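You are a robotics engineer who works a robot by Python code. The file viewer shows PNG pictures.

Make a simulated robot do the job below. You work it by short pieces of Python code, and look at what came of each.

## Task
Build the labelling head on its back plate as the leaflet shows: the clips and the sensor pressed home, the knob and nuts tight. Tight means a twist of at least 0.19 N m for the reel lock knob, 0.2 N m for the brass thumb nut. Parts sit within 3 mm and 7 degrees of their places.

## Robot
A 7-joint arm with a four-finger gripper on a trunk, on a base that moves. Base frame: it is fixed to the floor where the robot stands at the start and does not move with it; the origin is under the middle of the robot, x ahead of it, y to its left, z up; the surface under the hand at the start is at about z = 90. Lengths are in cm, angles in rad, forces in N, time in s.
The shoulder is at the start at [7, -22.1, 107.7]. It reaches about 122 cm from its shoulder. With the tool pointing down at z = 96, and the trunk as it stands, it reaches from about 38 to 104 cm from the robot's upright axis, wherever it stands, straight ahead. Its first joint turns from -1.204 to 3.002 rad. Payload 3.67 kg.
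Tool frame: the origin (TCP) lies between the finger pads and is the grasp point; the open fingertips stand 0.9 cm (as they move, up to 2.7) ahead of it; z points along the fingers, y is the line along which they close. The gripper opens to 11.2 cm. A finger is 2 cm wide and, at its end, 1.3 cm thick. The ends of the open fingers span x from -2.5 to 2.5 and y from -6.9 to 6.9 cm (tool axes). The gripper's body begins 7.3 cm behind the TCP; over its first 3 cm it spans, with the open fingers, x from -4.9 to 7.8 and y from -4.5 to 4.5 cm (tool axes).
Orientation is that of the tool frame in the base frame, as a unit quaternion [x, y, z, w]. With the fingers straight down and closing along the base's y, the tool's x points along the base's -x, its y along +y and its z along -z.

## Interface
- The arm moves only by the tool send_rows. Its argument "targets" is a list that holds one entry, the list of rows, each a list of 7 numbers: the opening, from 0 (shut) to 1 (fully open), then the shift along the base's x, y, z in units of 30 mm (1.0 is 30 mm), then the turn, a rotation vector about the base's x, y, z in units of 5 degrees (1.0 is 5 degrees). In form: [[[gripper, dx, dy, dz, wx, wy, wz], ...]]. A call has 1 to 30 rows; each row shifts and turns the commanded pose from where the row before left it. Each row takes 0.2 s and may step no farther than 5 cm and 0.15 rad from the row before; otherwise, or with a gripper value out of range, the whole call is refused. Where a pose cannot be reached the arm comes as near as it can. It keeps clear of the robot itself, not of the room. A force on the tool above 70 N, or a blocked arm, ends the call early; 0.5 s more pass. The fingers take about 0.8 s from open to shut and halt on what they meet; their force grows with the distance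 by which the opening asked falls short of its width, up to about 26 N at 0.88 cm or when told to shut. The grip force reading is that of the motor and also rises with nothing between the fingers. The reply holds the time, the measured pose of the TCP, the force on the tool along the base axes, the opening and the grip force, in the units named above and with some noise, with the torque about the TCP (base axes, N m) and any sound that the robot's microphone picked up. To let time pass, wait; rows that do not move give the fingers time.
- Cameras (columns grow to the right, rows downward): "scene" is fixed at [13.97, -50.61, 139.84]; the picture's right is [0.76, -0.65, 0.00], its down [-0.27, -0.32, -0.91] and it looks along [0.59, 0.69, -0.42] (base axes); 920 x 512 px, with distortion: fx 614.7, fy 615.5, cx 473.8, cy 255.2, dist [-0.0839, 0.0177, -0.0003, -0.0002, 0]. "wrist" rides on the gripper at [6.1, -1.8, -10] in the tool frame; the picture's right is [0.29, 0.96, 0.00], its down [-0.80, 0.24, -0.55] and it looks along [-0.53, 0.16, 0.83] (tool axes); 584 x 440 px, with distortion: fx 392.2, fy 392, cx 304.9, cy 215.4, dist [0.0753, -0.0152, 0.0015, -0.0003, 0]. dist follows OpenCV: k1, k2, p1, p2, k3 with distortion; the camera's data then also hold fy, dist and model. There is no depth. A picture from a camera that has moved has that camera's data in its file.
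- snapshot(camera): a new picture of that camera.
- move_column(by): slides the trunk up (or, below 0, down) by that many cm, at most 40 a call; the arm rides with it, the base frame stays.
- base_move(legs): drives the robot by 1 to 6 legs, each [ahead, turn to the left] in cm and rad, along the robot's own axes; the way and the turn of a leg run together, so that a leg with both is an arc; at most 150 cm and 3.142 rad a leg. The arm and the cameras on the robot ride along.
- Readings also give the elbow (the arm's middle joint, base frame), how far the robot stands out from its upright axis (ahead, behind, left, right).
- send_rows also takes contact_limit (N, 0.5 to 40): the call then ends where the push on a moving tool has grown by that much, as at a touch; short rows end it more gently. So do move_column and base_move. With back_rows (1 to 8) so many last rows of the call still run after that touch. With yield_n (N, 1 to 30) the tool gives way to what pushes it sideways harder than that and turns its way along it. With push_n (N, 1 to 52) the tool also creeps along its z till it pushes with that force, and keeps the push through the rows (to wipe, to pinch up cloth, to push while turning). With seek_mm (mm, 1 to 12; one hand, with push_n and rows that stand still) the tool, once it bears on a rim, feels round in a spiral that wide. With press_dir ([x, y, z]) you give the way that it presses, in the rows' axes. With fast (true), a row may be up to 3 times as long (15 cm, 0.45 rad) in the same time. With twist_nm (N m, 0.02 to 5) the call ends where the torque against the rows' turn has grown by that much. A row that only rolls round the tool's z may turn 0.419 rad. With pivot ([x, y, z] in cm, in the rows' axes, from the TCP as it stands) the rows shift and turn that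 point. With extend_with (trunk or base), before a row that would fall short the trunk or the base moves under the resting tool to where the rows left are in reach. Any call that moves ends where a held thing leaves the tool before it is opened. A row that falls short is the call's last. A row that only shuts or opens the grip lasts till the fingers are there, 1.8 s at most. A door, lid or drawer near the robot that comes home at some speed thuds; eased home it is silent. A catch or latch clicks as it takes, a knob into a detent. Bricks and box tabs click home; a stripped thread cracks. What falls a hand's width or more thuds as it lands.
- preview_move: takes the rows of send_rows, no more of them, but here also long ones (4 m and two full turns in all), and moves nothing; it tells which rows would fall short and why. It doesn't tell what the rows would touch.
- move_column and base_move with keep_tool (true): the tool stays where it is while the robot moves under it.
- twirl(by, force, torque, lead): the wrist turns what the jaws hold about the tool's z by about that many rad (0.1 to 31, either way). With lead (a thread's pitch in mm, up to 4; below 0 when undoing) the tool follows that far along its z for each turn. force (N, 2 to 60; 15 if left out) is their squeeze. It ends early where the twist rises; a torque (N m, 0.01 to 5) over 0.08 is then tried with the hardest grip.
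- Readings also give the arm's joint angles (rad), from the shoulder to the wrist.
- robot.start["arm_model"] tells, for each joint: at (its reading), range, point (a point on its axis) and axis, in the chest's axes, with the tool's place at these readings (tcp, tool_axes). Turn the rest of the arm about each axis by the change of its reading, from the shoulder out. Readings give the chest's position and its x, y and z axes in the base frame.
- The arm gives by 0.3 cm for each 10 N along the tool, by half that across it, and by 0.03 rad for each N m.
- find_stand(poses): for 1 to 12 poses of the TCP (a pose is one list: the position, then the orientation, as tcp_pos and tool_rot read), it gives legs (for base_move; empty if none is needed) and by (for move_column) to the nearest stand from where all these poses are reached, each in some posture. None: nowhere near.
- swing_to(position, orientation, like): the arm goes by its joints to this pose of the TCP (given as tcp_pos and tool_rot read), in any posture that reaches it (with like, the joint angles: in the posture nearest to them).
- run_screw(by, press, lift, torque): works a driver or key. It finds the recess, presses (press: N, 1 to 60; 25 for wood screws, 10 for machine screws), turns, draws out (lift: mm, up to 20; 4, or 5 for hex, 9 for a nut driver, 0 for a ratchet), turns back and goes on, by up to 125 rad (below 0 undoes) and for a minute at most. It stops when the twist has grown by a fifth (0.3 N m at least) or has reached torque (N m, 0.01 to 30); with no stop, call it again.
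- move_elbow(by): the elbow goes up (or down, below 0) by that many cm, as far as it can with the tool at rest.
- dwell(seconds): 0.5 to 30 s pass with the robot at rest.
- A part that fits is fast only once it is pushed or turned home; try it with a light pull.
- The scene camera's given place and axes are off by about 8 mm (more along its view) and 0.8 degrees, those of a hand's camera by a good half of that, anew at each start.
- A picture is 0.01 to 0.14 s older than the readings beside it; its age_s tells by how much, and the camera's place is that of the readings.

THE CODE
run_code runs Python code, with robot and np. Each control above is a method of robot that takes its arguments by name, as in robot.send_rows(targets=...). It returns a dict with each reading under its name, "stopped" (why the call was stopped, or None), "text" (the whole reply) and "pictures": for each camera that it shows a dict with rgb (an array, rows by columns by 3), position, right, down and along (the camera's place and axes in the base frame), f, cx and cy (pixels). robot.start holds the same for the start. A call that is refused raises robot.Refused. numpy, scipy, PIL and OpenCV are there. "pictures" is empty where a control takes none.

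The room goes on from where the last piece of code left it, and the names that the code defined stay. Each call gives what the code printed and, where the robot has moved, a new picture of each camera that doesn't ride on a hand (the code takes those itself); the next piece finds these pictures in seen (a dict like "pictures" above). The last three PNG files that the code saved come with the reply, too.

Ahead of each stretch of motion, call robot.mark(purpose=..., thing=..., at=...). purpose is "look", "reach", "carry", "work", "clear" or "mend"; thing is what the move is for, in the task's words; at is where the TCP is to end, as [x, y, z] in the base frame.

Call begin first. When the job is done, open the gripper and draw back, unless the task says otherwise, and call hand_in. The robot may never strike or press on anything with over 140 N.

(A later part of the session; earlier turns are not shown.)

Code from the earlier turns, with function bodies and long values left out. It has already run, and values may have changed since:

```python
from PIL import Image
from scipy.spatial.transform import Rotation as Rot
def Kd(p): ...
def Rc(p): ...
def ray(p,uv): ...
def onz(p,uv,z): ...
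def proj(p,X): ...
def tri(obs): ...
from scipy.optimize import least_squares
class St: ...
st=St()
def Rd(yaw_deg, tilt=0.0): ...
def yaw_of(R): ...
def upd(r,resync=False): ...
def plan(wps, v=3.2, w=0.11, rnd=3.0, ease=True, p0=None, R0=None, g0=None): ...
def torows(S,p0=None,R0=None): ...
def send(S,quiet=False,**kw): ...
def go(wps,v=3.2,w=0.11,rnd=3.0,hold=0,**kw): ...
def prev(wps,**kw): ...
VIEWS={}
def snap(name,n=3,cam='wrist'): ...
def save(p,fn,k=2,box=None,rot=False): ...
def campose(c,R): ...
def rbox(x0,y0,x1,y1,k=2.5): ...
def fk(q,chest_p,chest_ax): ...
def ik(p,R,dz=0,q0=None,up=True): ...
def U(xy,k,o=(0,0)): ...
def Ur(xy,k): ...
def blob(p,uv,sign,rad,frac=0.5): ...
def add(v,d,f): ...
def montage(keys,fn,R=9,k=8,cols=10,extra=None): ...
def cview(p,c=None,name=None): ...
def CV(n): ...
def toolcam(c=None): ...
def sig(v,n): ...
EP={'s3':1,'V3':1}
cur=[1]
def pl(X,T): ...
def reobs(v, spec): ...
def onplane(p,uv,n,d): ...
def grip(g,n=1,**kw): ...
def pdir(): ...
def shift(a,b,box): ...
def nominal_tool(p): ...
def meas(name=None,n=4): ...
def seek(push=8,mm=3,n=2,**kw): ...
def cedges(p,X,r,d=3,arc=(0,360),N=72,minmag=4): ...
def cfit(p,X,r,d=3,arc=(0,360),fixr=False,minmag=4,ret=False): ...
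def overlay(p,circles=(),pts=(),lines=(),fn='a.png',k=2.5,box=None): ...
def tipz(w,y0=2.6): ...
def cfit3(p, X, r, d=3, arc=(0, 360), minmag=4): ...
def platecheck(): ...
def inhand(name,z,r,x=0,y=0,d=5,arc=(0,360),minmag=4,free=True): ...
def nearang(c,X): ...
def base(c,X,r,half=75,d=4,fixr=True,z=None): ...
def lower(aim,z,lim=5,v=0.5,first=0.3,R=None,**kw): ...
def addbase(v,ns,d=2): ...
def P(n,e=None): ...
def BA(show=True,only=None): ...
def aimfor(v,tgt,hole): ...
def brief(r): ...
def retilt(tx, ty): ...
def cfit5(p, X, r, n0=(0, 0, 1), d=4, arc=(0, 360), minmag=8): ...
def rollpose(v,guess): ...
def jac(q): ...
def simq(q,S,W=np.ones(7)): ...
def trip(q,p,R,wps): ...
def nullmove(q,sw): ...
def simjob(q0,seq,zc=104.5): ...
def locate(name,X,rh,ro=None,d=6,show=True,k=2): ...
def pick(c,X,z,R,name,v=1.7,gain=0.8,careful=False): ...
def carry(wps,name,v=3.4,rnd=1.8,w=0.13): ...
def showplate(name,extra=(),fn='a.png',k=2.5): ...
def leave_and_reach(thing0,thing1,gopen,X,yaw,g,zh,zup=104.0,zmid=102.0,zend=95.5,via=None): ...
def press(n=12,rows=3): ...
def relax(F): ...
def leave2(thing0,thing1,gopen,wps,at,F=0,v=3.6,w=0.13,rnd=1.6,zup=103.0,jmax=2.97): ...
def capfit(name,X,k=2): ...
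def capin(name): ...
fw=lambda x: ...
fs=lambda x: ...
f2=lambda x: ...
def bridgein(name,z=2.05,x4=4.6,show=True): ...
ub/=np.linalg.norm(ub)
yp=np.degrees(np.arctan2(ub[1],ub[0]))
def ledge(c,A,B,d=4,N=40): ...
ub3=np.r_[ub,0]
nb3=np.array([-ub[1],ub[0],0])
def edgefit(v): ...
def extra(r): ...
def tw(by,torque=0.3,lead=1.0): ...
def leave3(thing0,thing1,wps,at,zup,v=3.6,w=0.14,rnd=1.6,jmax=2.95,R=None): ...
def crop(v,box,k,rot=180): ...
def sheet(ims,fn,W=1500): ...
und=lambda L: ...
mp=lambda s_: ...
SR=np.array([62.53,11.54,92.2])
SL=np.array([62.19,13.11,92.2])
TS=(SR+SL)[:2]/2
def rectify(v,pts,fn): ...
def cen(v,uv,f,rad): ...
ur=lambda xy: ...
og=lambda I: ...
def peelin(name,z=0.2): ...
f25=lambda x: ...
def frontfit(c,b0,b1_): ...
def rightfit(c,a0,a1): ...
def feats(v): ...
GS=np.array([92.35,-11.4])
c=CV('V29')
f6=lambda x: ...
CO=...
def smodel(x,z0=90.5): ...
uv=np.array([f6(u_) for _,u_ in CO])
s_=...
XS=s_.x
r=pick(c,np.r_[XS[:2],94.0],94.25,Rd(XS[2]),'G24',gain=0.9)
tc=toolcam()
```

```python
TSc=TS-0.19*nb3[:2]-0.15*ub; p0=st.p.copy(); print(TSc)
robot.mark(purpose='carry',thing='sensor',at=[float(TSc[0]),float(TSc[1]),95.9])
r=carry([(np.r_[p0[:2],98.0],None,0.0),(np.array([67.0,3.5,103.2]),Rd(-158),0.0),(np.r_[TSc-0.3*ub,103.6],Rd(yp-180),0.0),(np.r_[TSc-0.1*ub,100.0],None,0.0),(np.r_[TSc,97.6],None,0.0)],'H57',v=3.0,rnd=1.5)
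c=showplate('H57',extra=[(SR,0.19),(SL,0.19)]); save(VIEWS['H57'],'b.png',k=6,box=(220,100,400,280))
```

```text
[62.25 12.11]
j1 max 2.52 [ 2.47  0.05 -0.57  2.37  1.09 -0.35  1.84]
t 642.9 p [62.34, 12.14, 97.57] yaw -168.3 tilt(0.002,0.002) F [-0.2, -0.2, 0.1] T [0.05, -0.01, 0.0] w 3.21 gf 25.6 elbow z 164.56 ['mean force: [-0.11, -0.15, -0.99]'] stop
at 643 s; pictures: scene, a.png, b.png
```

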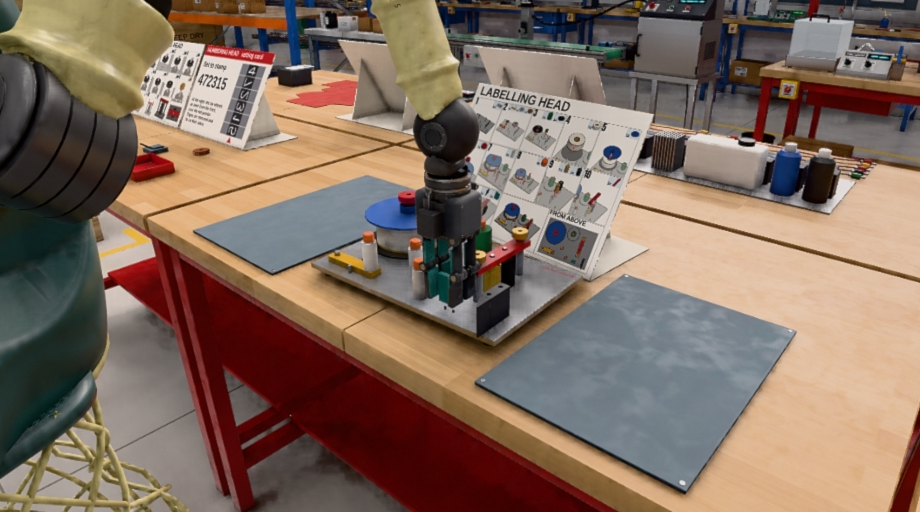

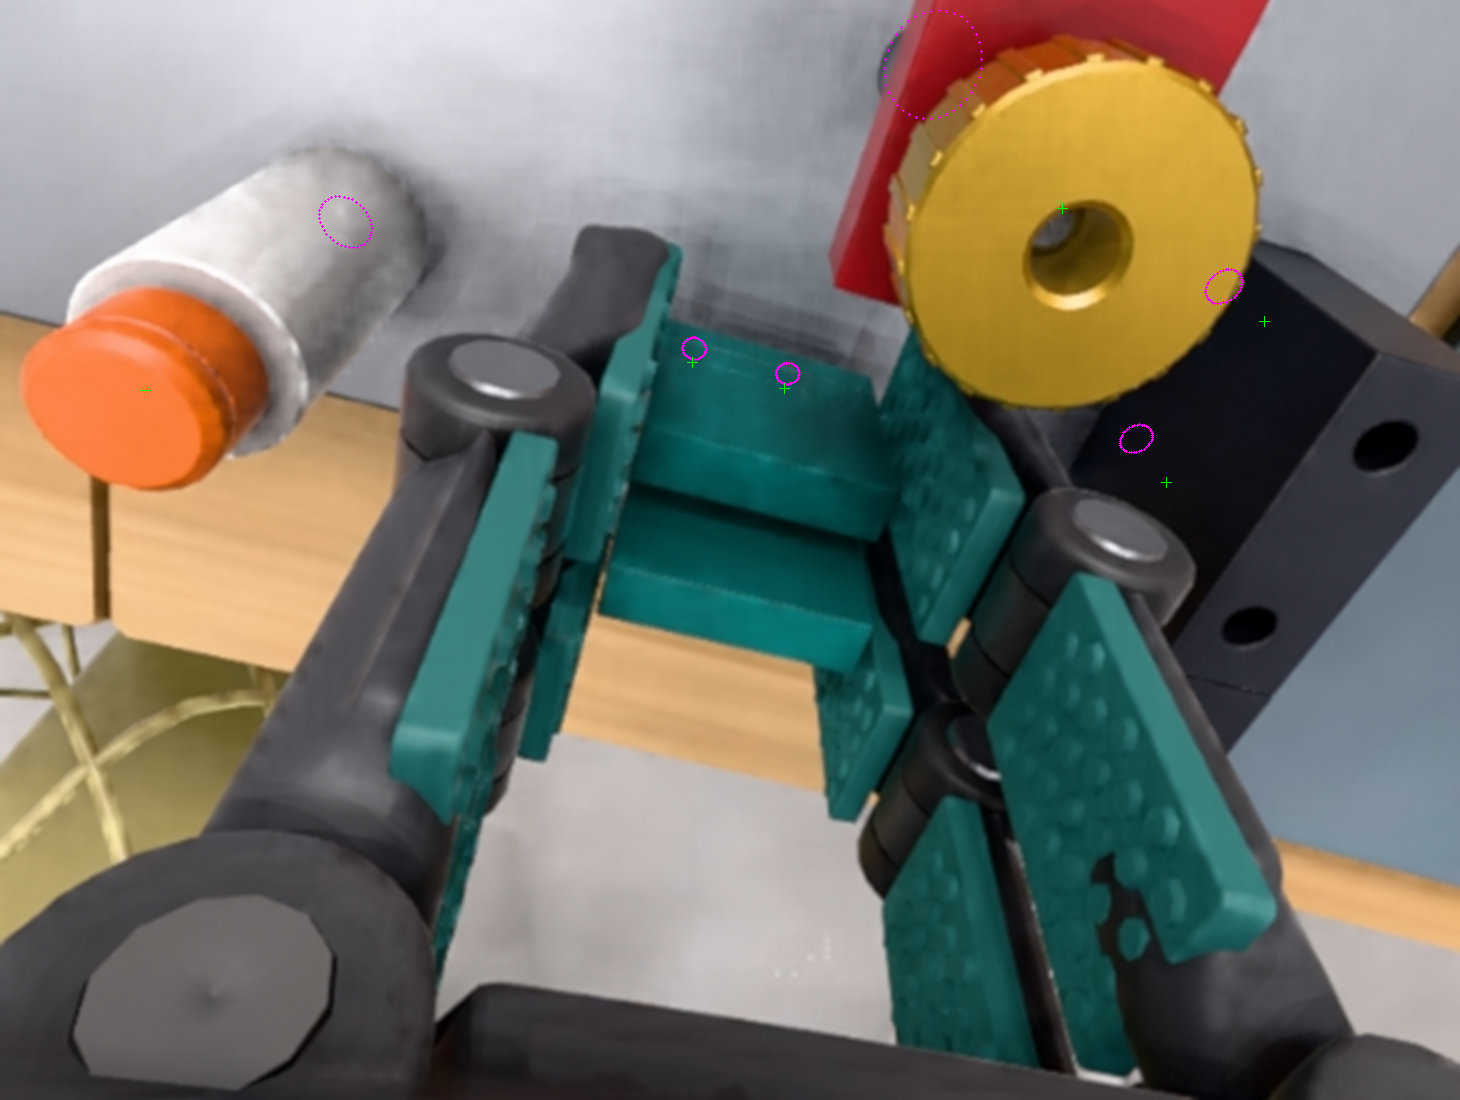

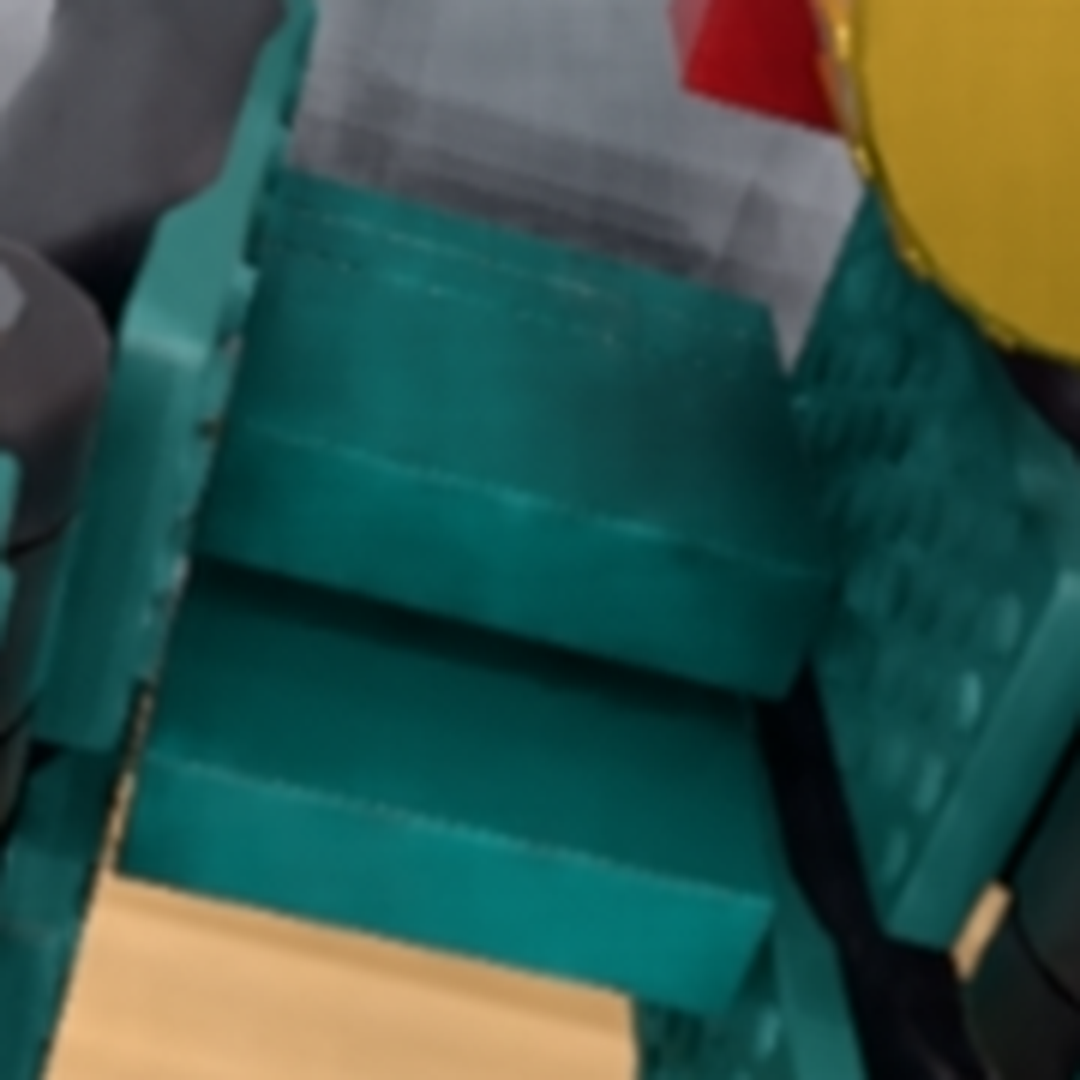

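```python
tc=toolcam(); f6=lambda x:U(x,6,(220,100))
CO2=[((1,1.6,0),(765,305)),((1,1.6,3.2),(828,578)),((.2,1.6,3.2),(783,700)),((-.2,1.6,4.4),(773,903)),((-1,1.6,4.4),(728,1012)),((-1,-1.6,4.4),(115,872)),((-.2,-1.6,4.4),(148,752)),((.2,-1.6,3.2),(192,555)),((1,-1.6,0),(286,167))]
uv=np.array([f6(u_) for _,u_ in CO2]); L_=np.array([(a,b,-h) for (a,b,h),_ in CO2],float)
for wrot in (0.003,0.03):
    s_=least_squares(lambda x:np.r_[(proj(tc,x[:3]+Rot.from_rotvec(x[3:]).apply(L_))-uv).ravel(),x[3:]/wrot*0.5],[0,0,3.7,0,0,0]); print(s_.x[:3],np.degrees(s_.x[3:]),np.round(s_.fun,1))
SIN=s_.x
def feats2(v):
    c=CV(v); print(v,'tool',c['tp'],'front',frontfit(c,15.5,19))
    for nm,X,rr,d,arc in (('nut rim',np.r_[P('b1')[:2],100.0],1.22,10,None),('nut hole',np.r_[P('b1')[:2],100.0],0.39,10,None),('clip',np.r_[P('i1')[:2],98.45],0.73,6,None),('roller foot',np.r_[P('i1')[:2],92.22],1.19,5,70),('b1 foot',np.r_[P('b1')[:2],92.2],0.67,4,30),('k1',np.r_[P('pb')[:2],97.1],0.345,8,None),('k2',np.r_[P('pf')[:2],97.1],0.345,8,None)):
        a=nearang(c,X); X0=X-0.15*ub3
        try:
            f=cfit(c,X0,rr,d=d,arc=(a-arc,a+arc) if arc else (0,360),fixr=bool(arc)); dd=f[0]-X; print('  %s along %.3f lat %.3f'%(nm,dd@ub3,dd@nb3),f[1:])
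        except Exception as e: print(nm,'-')
    return c
c=feats2('H57')
c=CV('H48'); 
for v in ('H46','H47','H48','H49'):
    cc=CV(v); f=cfit(cc,np.r_[P('i1')[:2],98.45],0.73,d=5); dd=f[0]-P('i1'); print(v,'clip along %.3f lat %.3f'%(dd@ub3,dd@nb3),f[1:])
```

```text
[0.04 0.01 3.7 ] [0.   0.28 0.05] [ 1.3  1.1  1.  -0.3 -0.6 -0.1  0.5 -1.  -0.9  0.1 -0.   0.6  0.1 -0.4  0.1 -0.4 -1.6  0.8  0.   0.8  0.1]
[0.06 0.01 3.74] [0.09 1.06 0.08] [ 1.5  0.4  0.8  0.1 -0.7 -0.1  0.2 -0.7 -1.2 -0.1  0.2  0.7  0.2  0.   0.3 -0.3 -1.4  0.1  0.   0.3  0. ]
H57 tool [62.29 12.12 97.46] front (np.float64(-7.645), np.float64(1.84), 37)
  nut rim along -0.133 lat 0.035 (1.291, 0.4, 72)
  nut hole along -0.154 lat 0.013 (0.409, 0.08, 72)
  clip along -0.184 lat 0.089 (0.762, 0.22, 68)
  roller foot along -0.102 lat -0.018 (1.19, 0.39, 72)
  b1 foot along -0.124 lat 0.051 (0.67, 0.1, 72)
  k1 along -0.194 lat -0.032 (0.338, 0.16, 72)
  k2 along -0.218 lat -0.000 (0.334, 0.18, 72)
H46 clip along -0.028 lat 0.059 (0.892, 0.2, 72)
H47 clip along -0.122 lat 0.043 (0.902, 0.22, 72)
H48 clip along -0.162 lat 0.022 (0.895, 0.18, 72)
H49 clip along -0.071 lat 0.083 (0.9, 0.2, 72)
at 643 s; pictures: none, as the robot has not moved
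```

```python
c=CV('H57'); tgt=TS-0.165*ub-0.14*nb3[:2]
h=c['tp']+c['Rt']@np.array([0.05,0.01,3.72]); o=tgt-h[:2]; print('off along %.3f lat %.3f'%(o@ub,o@nb3[:2]),h,c['tp'],st.p,yaw_of(Rot.from_matrix(c['Rt'])))
r=lower(st.p[:2]+o,95.4,lim=6,v=0.22,first=0.15,R=Rd(yp-180+0.2))
print(extra(r))
tp,Rt=meas('H58',4); print(tp); save(VIEWS['H58'],'a.png',k=2); c=feats2('H58')
```

```text
off along -0.111 lat 0.054 [62.35 12.12 93.74] [62.29 12.12 97.46] [62.25 12.11 97.6 ] -168.36352144784266
t 645.0 p [62.09, 12.12, 96.42] yaw -168.3 tilt(-0.000,0.002) F [0.7, -0.6, -0.1] T [-0.03, 0.04, -0.01] w 3.21 gf 26.2 elbow z 163.98 [] stop stopped in row 8: the force on the tool changed by as much as was asked; the commanded pose now lies on the ro
["joints allow a turn about the tool's z of: [1.396, -6.283]", "stopped in row 8: the force on the tool changed by as much as was asked; the commanded pose now lies on the row's line, as far along as the tool got"]
[62.13 12.21 96.46]
H58 tool [62.13 12.21 96.46] front (np.float64(-7.171), np.float64(-2.1), 37)
  nut rim along -0.099 lat -0.031 (1.311, 0.35, 72)
  nut hole along -0.075 lat -0.009 (0.356, 0.3, 68)
  clip along -0.212 lat 0.116 (0.777, 0.23, 47)
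  roller foot along -0.049 lat -0.151 (1.19, 0.54, 72)
  b1 foot along -0.094 lat 0.021 (0.67, 0.03, 72)
  k1 along -0.173 lat -0.135 (0.339, 0.05, 29)
  k2 along -0.218 lat -0.116 (0.338, 0.18, 72)
at 645 s; pictures: scene, a.png
```

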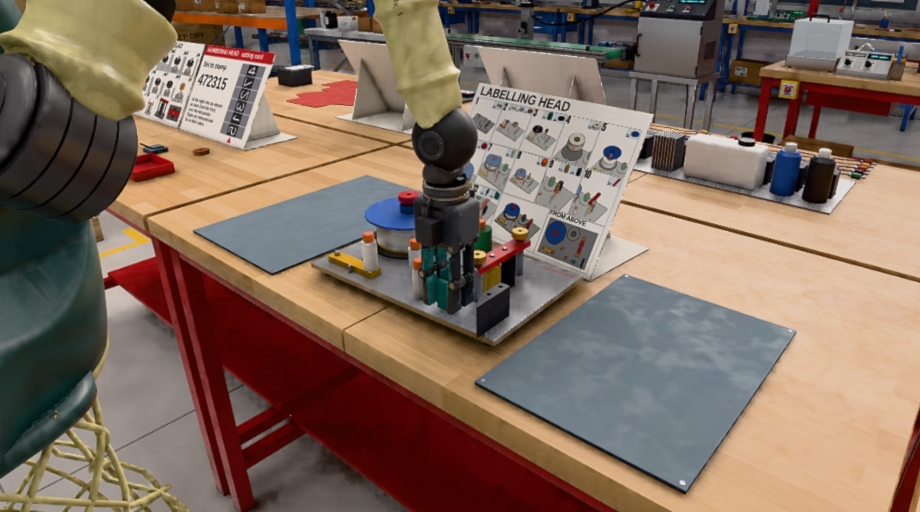

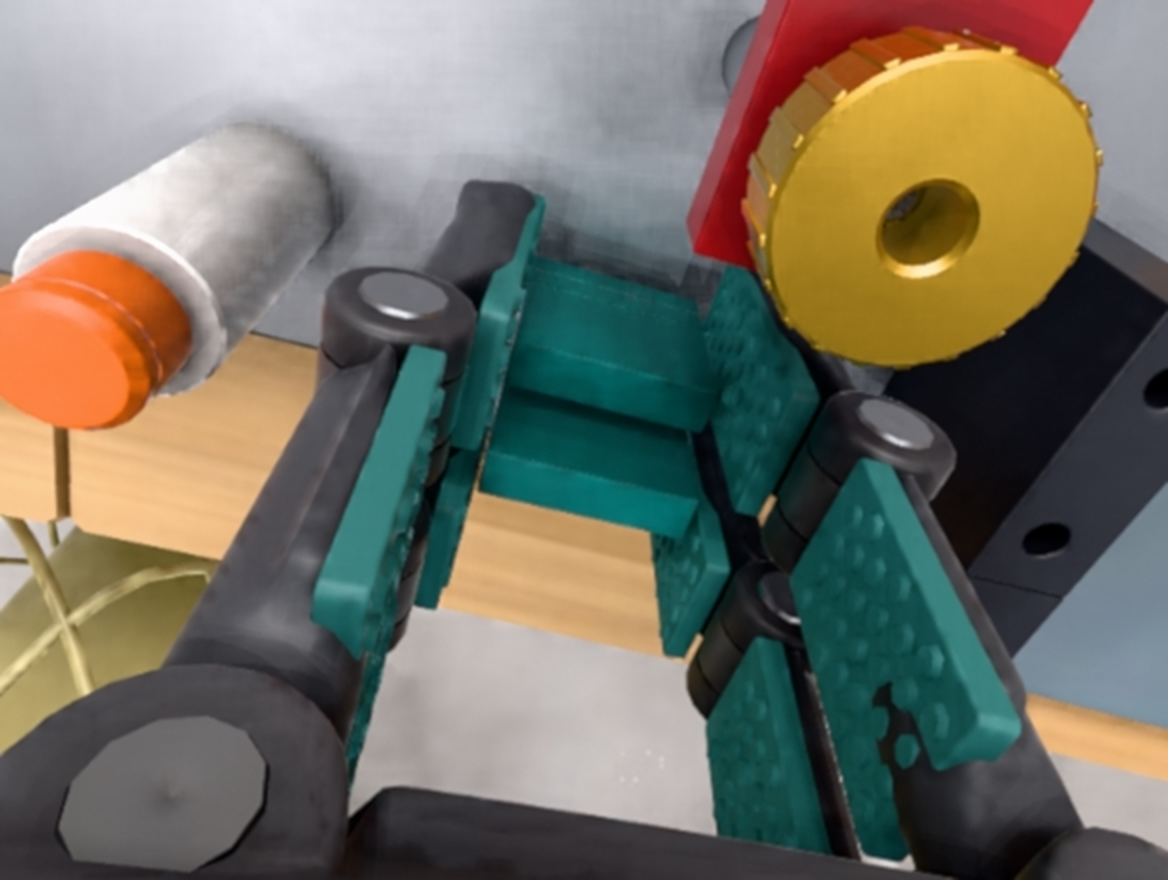

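```python
def featpts(v,guess=0.15):
    c=CV(v); out={}
    for nm,X,rr,d in (('nut',np.r_[P('b1')[:2],100.0],1.29,8),('k2',np.r_[P('pf')[:2],97.1],0.345,8),('clip',np.r_[P('i1')[:2],98.45],0.76,6)):
        f=cfit(c,X-guess*ub3,rr,d=d); out[nm]=(f[0],proj(c,f[0]))
    X=np.r_[P('i1')[:2],92.22]; a=nearang(c,X); f=cfit(c,X-0.1*ub3,1.19,d=4,arc=(a-60,a+60),fixr=True); out['roller']=(f[0],proj(c,f[0]))
    X=np.r_[P('b1')[:2],92.2]; a=nearang(c,X); f=cfit(c,X-0.1*ub3,0.67,d=4,arc=(a-30,a+30),fixr=True); out['b1']=(f[0],proj(c,f[0]))
    return out
F57=featpts('H57')
def relpose(v):
    Fv=featpts(v); c=CV(v)
    def res(x):
        q=dict(c); q['position']=c['position']+x; return np.concatenate([proj(q,F57[n][0])-Fv[n][1] for n in F57])
    s_=least_squares(res,np.zeros(3),loss='soft_l1'); h=c['tp']+s_.x+c['Rt']@np.array([0.05,0.01,3.72]); o=tgt-h[:2]
    print(v,'dv',s_.x,np.round(s_.fun,1),'sensor bottom',h,'left: along %.3f lat %.3f'%(o@ub,o@nb3[:2]))
relpose('H58')
q=snap('s16',8,'scene'); s=CV('s16'); overlay(s,[],[SR,SL,SR+[0,0,0.5],SL+[0,0,0.5]],k=16,box=(420,270,480,325))
```

```text
H58 dv [-0.05  0.02 -0.08] [ 0.1  0.5 -0.3  0.1  0.4 -0.4 -3.7 -0.3  0.7 -0.1] sensor bottom [62.13 12.24 92.66] left: along 0.079 lat -0.105
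at 645 s; pictures: a.png
```

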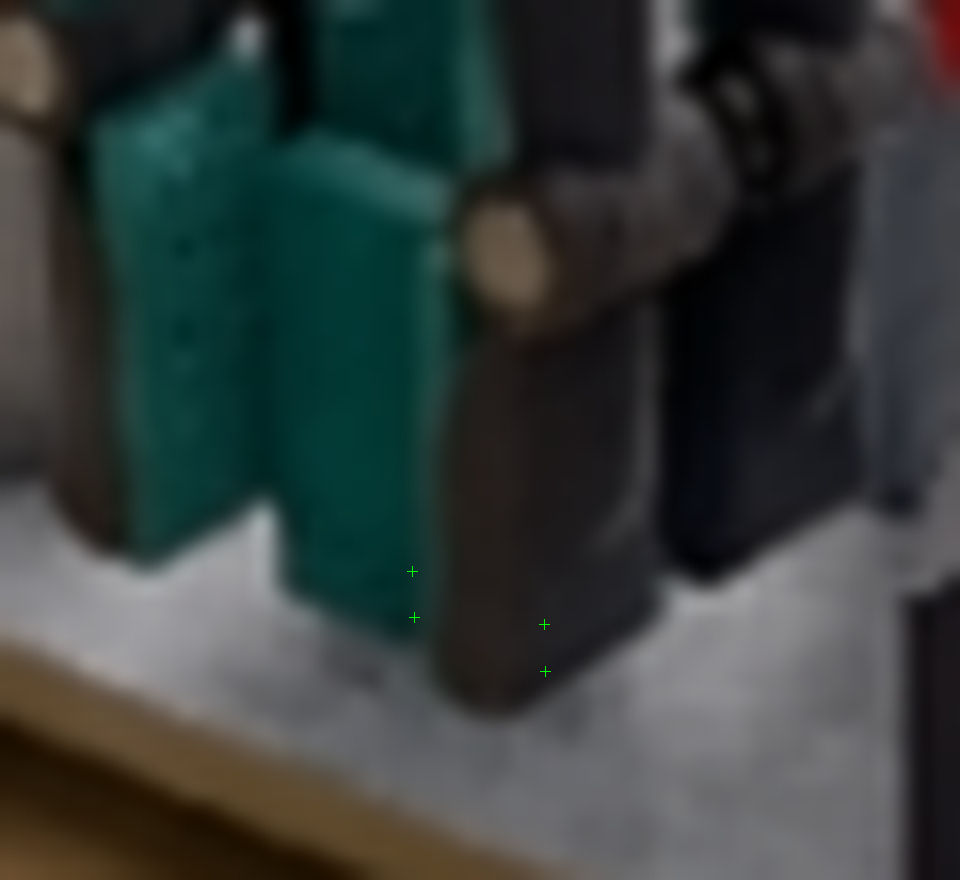

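```python
robot.mark(purpose='work',thing='sensor',at=[62.2,12.15,95.95])
aim=st.p[:2]+0.08*ub-0.10*nb3[:2]
send([(np.r_[aim,st.p[2]+0.04],st.R,0.0)],quiet=True)
r=seek(18,3,n=2)
tp,Rt=meas('H59',4); print(tp); save(VIEWS['H59'],'a.png',k=2); relpose('H59'); save(VIEWS['H59'],'b.png',k=6,box=(220,100,400,280))
```

```text
t 647.8 p [62.19, 12.09, 95.94] yaw -168.1 tilt(0.002,0.004) F [-0.8, -0.4, 0.8] T [-0.03, 0.03, -0.03] w 3.21 gf 26.0 elbow z 163.74 ['mean force: [-1.77, -0.35, 6.01]', 'heard: snap'] stop stopped in row 2: it sank and bears again, or is held from two sides; the commanded pose is now the measured o
['mean force: [-1.77, -0.35, 6.01]', 'the tool went since the first touch: [-0.02, -0.02, 0.01]', 'heard: snap', 'stopped in row 2: it sank and bears again, or is held from two sides; the commanded pose is now the measured one']
[62.17 12.13 95.91]
H59 dv [-0.03 -0.02  0.  ] [ 0.5  0.5 -1.2 -0.2 -0.8 -1.9  0.9  0.2  0.4  0.4] sensor bottom [62.19 12.13 92.19] left: along 0.043 lat 0.018
at 648 s; pictures: scene, a.png, b.png
```

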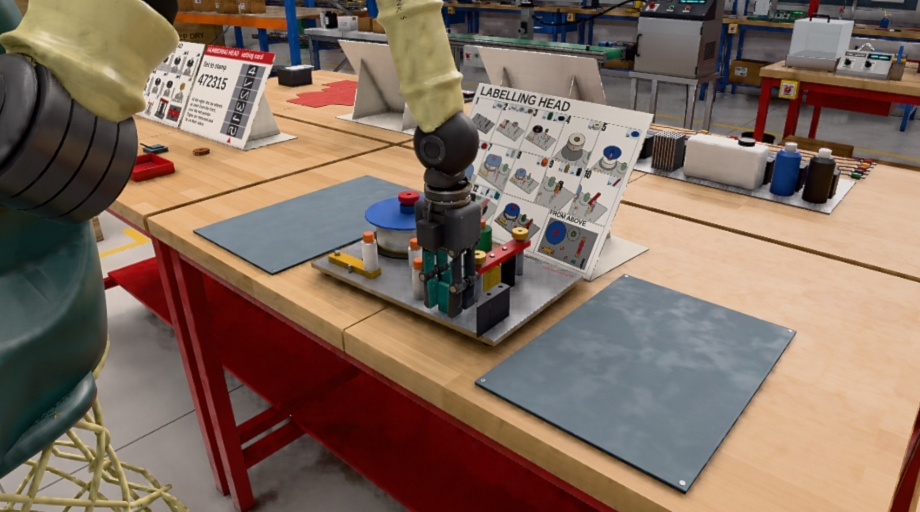

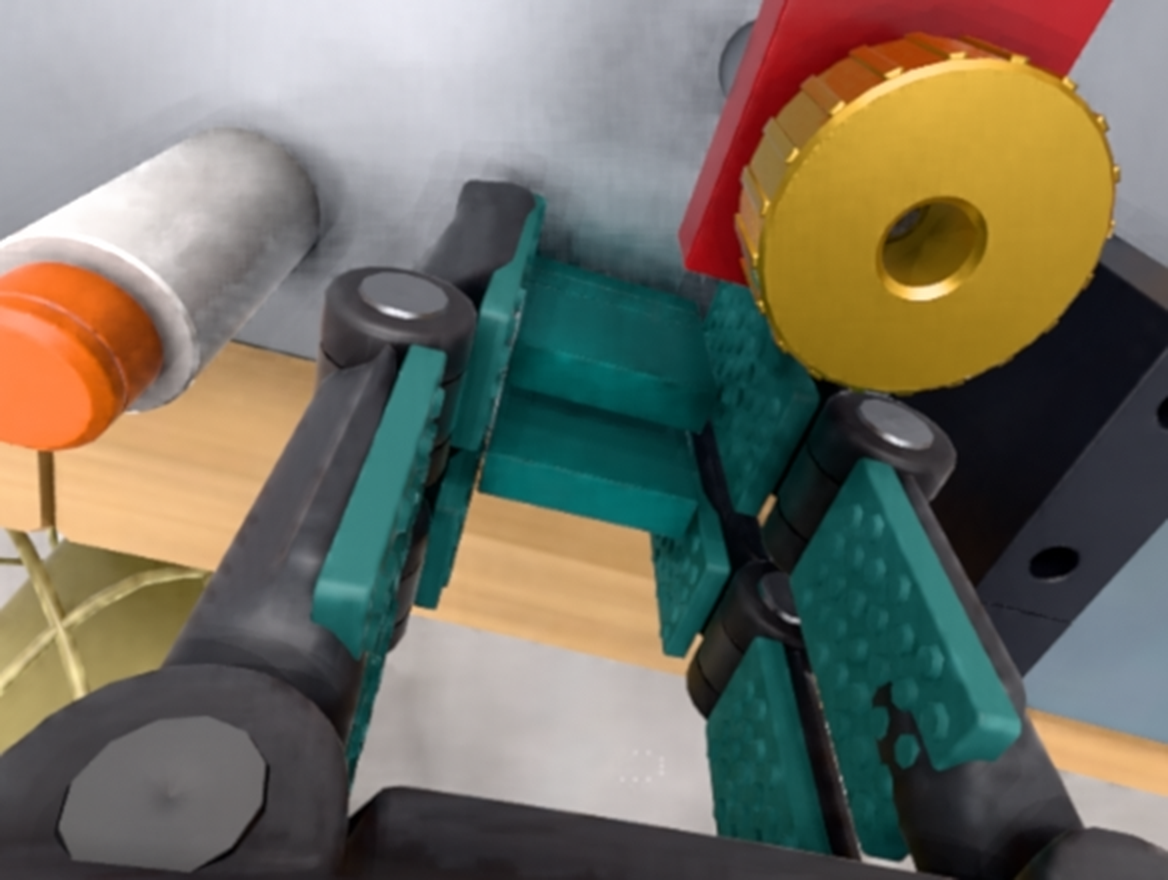

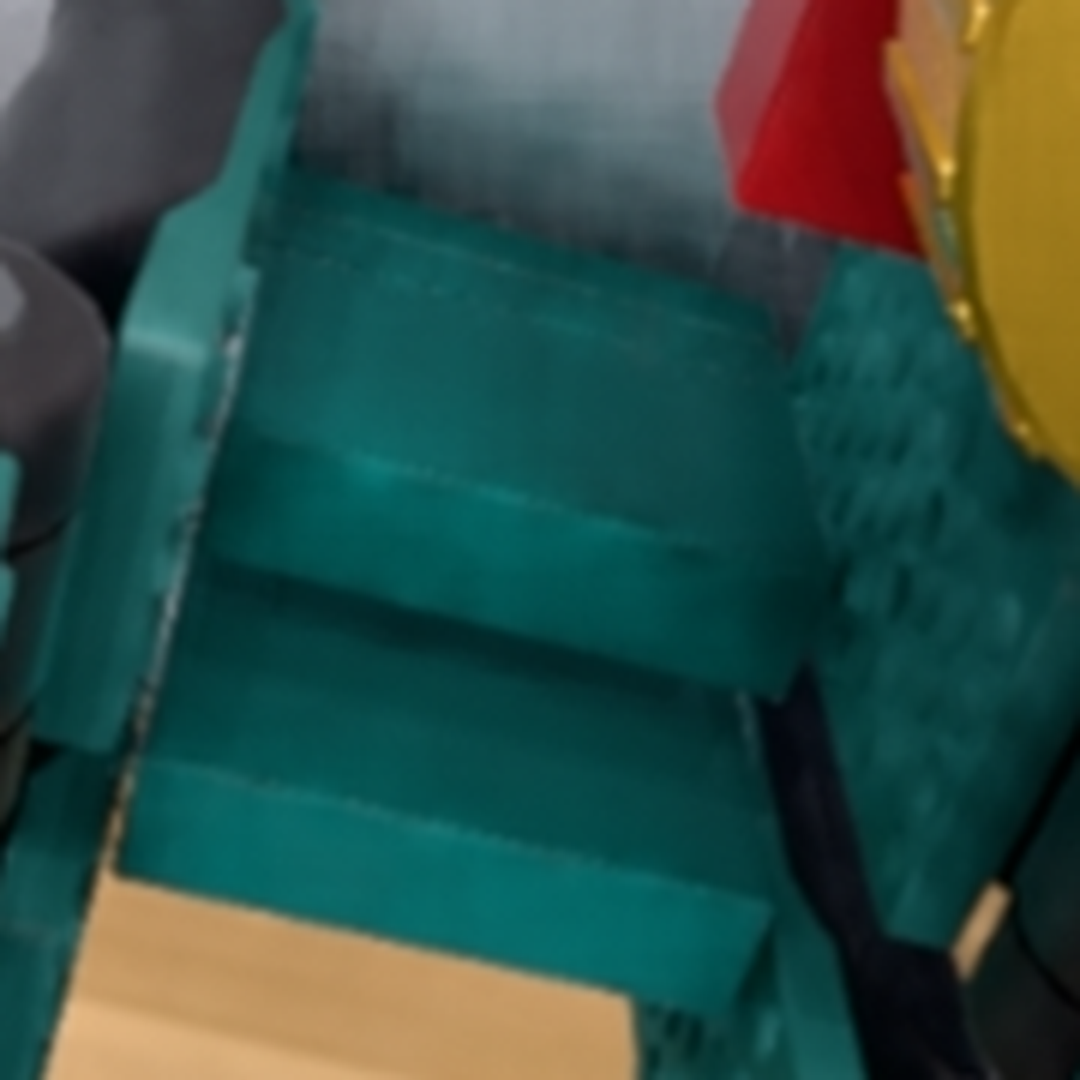

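```python
p0=st.p.copy(); E=np.array([59.0,10.0,116.0])
robot.mark(purpose='clear',thing='sensor',at=[float(a) for a in E])
W=[(np.r_[p0[:2]-0.1*ub,104.5],None,0.38),(E,None,0.8)]
Q=simq(st.last['joint angles'],plan(W,v=1.5,w=0.06)); print(Q.min(0),Q.max(0))
grip(0.38,1)
r=go(W,v=3.0,rnd=1.8,hold=2)
q=snap('sfin',10,'scene'); save(q,'a.png',k=5,box=(300,175,600,355)); p=snap('Hfin',6); save(p,'b.png',k=2.5)
```

```text
[ 2.46 -0.27 -0.85  2.36  0.76 -0.78  1.83] [ 2.69  0.1  -0.53  2.4   1.1  -0.29  2.04]
t 648.3 p [62.27, 12.01, 96.02] yaw -168.1 tilt(0.002,0.004) F [0.4, 0.0, -0.1] T [0.04, -0.01, -0.01] w 4.24 gf 0.0 elbow z 163.74 ['mean force: [-0.32, 0.65, 0.41]'] stop 
t 651.0 p [58.99, 9.98, 116.12] yaw -168.2 tilt(0.001,0.006) F [0.6, -0.2, 0.6] T [0.02, 0.0, 0.01] w 8.96 gf 0.1 elbow z 171.14 ['mean force: [0.0, -0.13, 0.08]'] stop
at 651 s; pictures: scene, a.png, b.png
```

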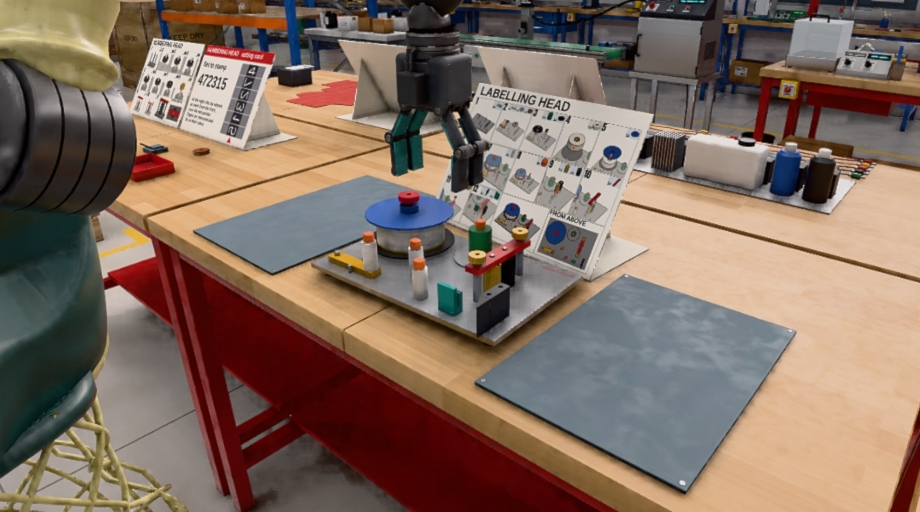

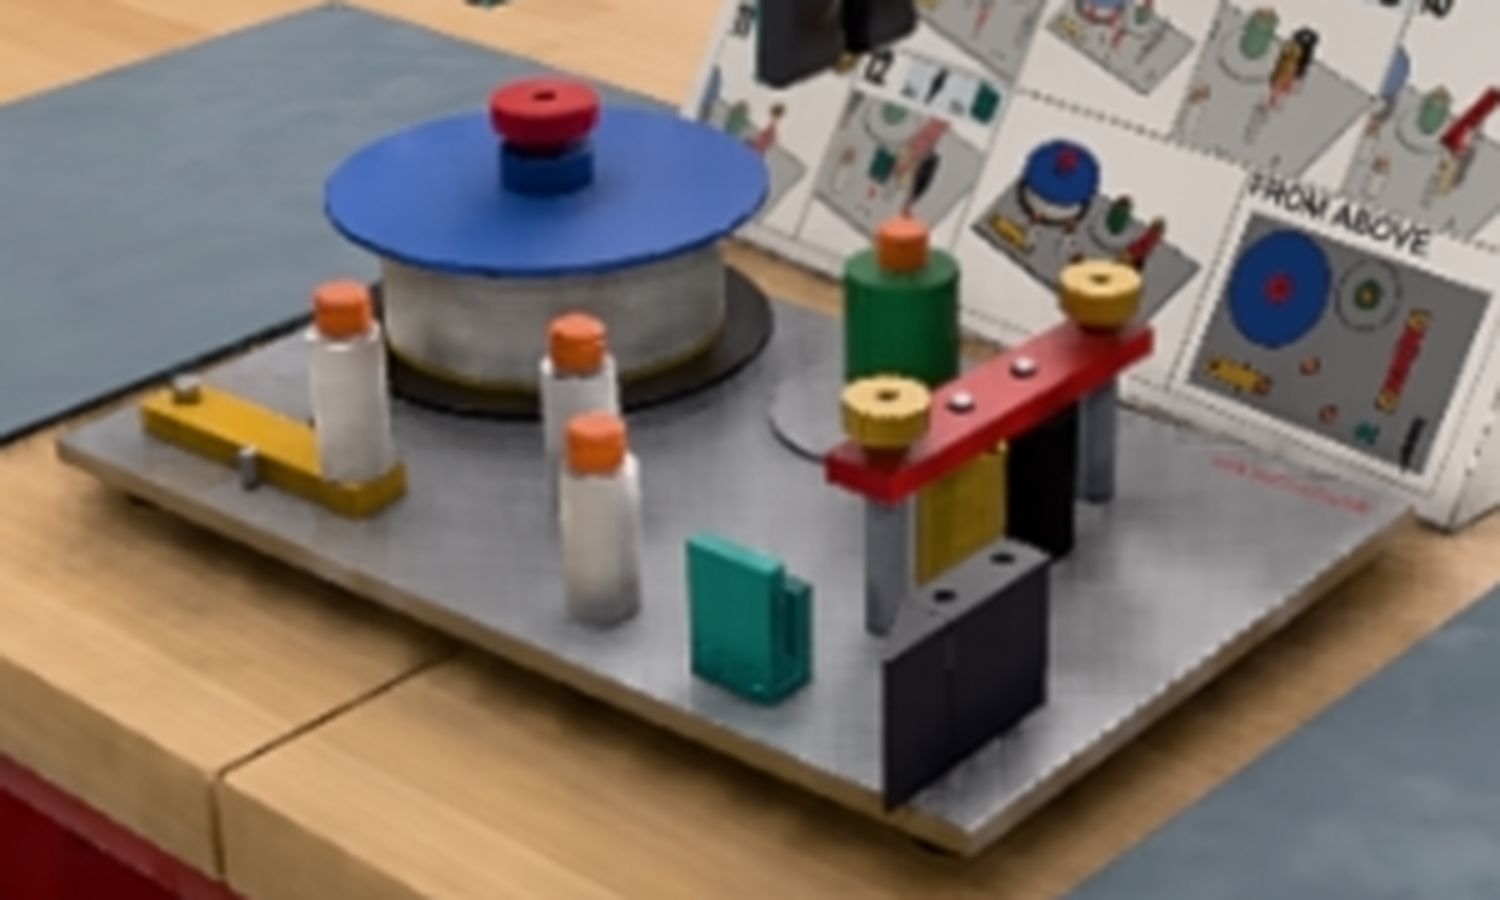

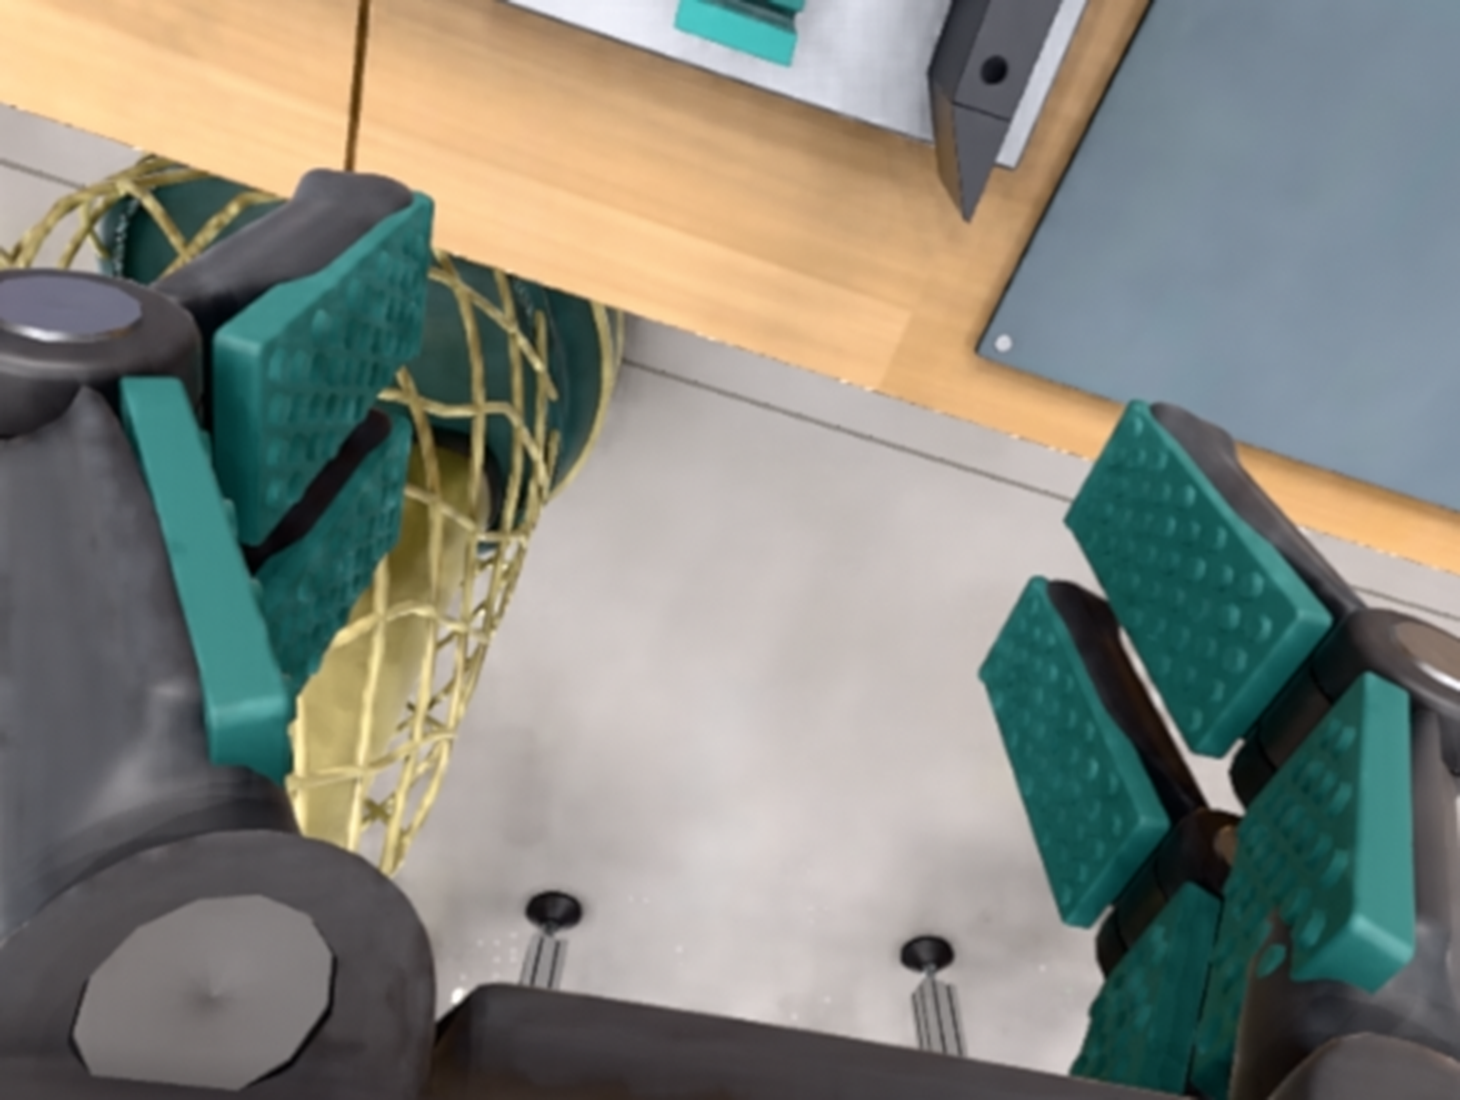

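```python
s=CV('sfin'); sh=np.array([-0.08,-0.03,0])
circ=[(P(n)+sh+[0,0,0.42],0.73) for n in('i1','i2','yp2','rw')]+[(np.r_[P(n)[:2],100.0]+sh,1.27) for n in('b1','b2')]+[(np.r_[P(n)[:2],97.1]+sh,0.345) for n in('pf','pb')]
Cc=np.r_[TS-0.19*nb3[:2],92.2]+sh
L=[(Cc-ub3-1.6*nb3,Cc-ub3+1.6*nb3),(Cc-ub3-1.6*nb3+[0,0,4.4],Cc-ub3+1.6*nb3+[0,0,4.4]),(Cc-ub3-1.6*nb3,Cc+ub3-1.6*nb3)]
pf0=np.r_[P('pf')[:2],92.2]+sh; L+=[(pf0-1.0*nb3-3.9*ub3,pf0-1.0*nb3+3.75*ub3)]
overlay(s,circ,[],L,k=7,box=(345,205,545,345),fn='a.png')
a=VIEWS['s0']['rgb']; b=VIEWS['sfin']['rgb']; Image.fromarray(np.concatenate([a,b],0)).resize((1380,1536),Image.LANCZOS).save('b.png')
print(shift(VIEWS['s0'],VIEWS['sfin'],(480,86,600,112)),shift(VIEWS['s0'],VIEWS['sfin'],(545,215,600,275)))
```

```text
[ 0.  -0.2] [0.01 0.01]
at 651 s; pictures: a.png, b.png
```

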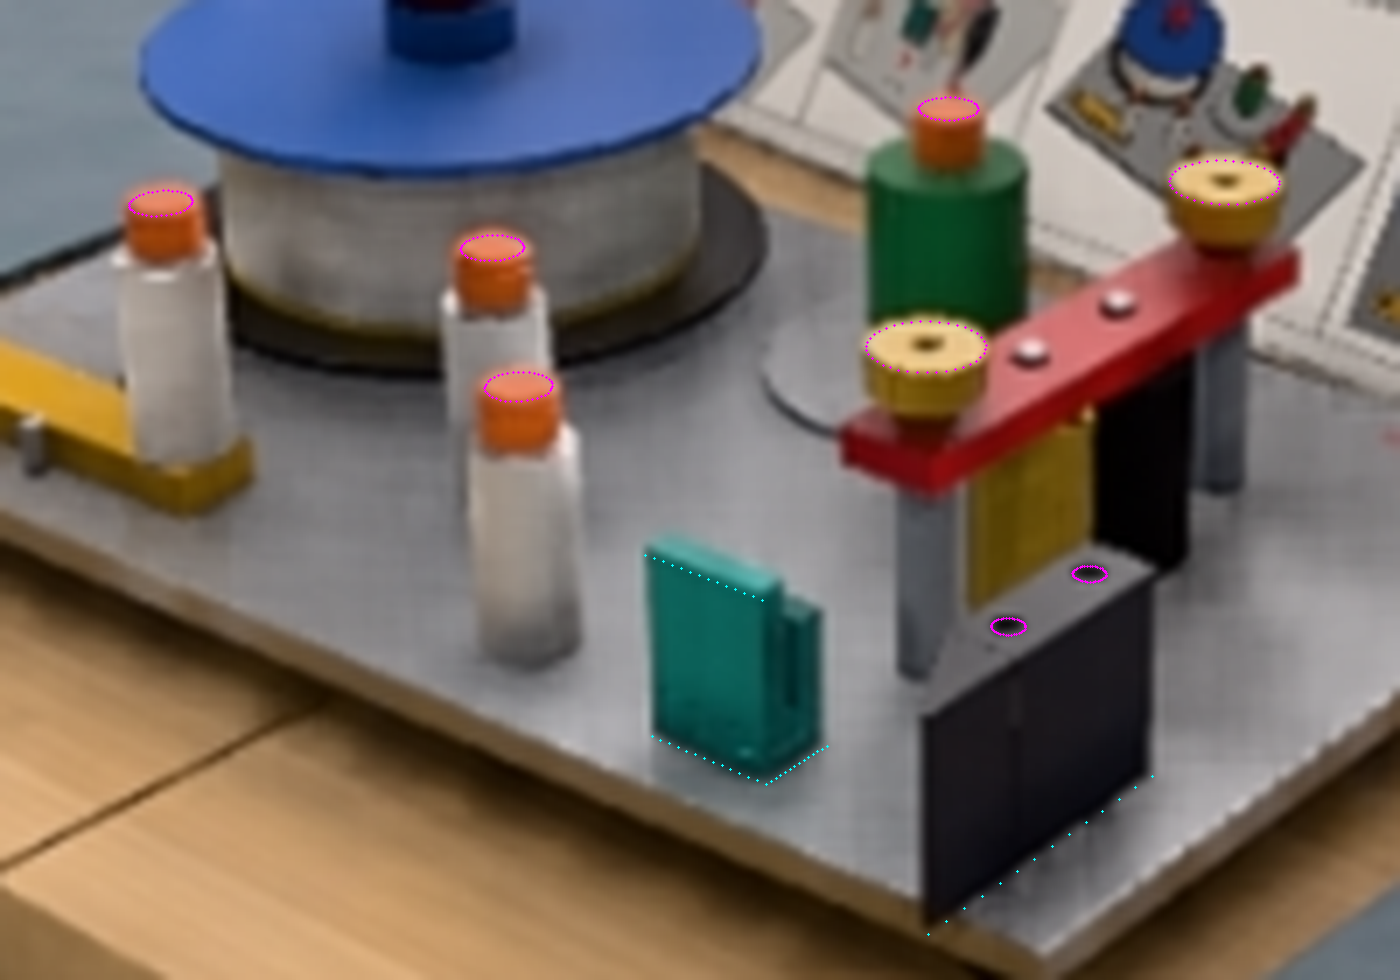

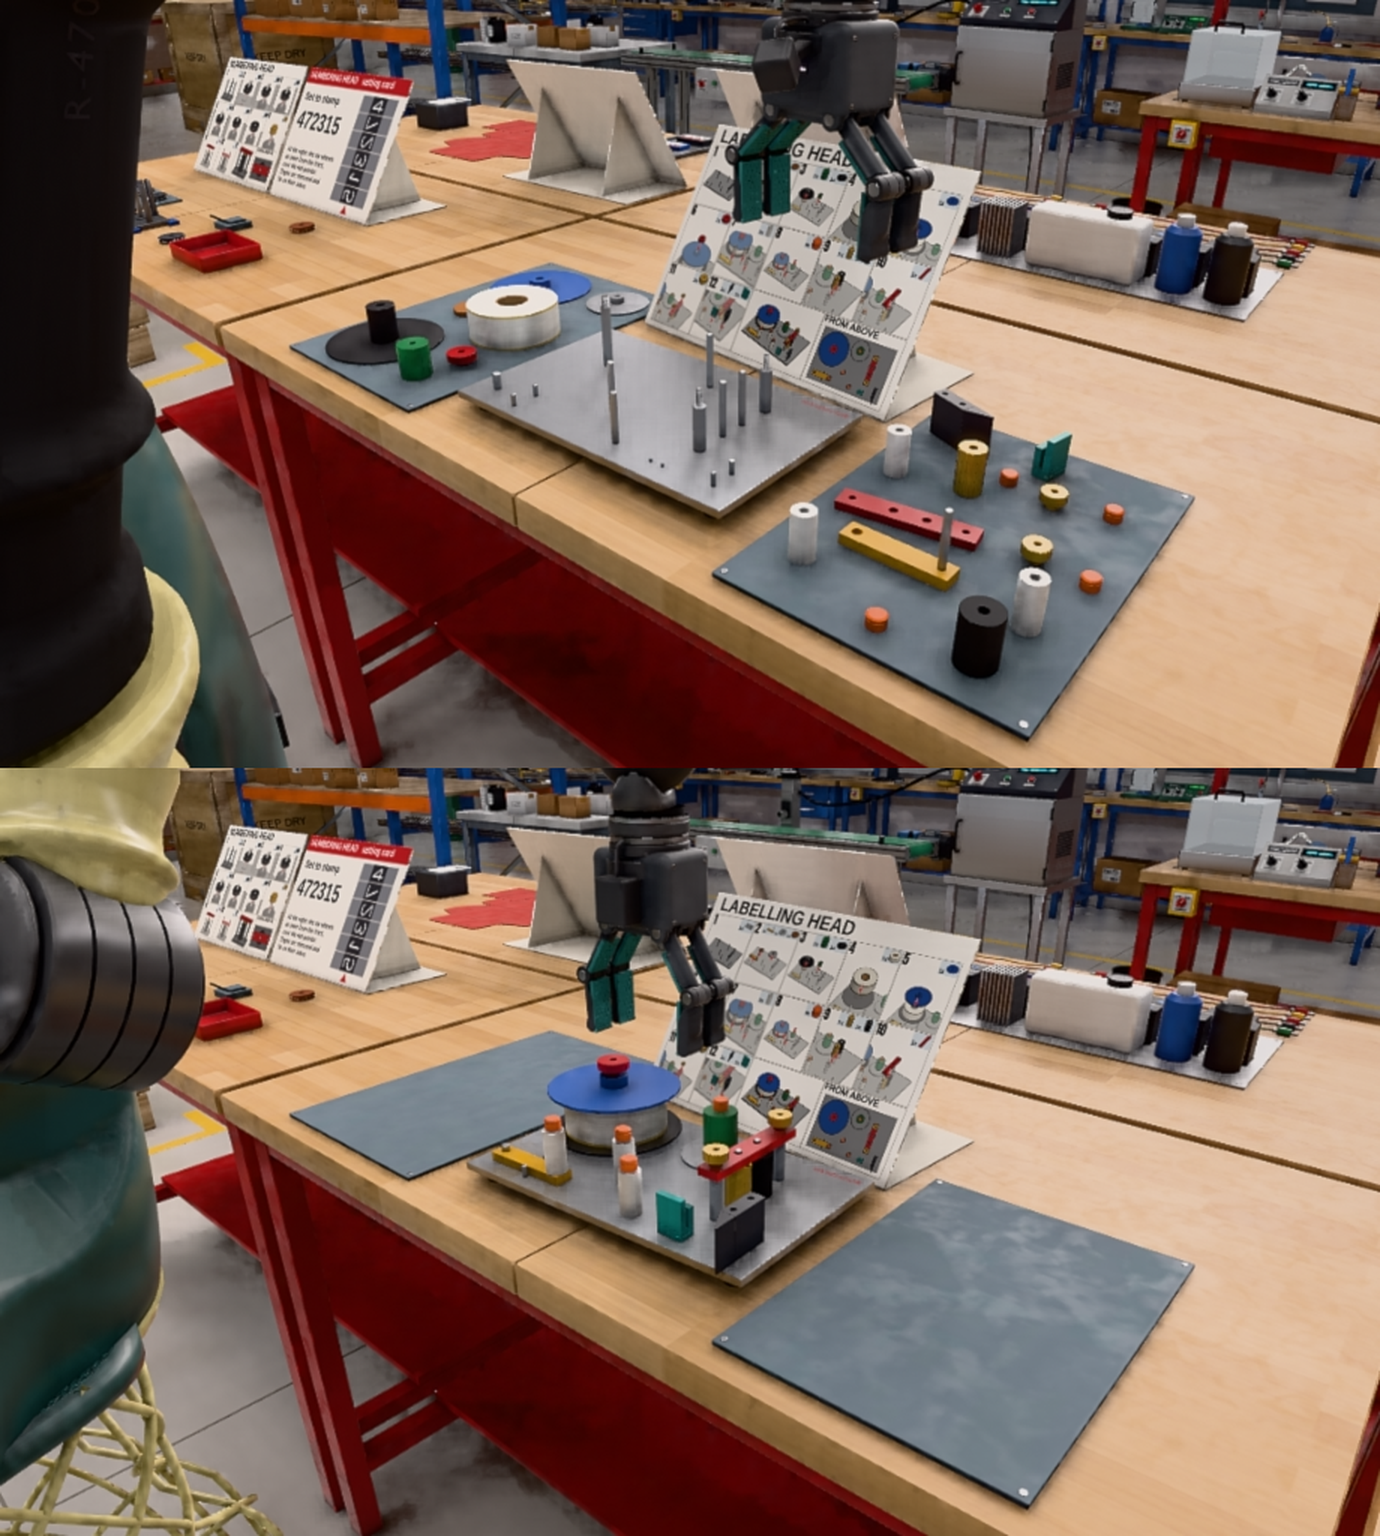

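Request:
hand_in()

```text
Handed in.
```

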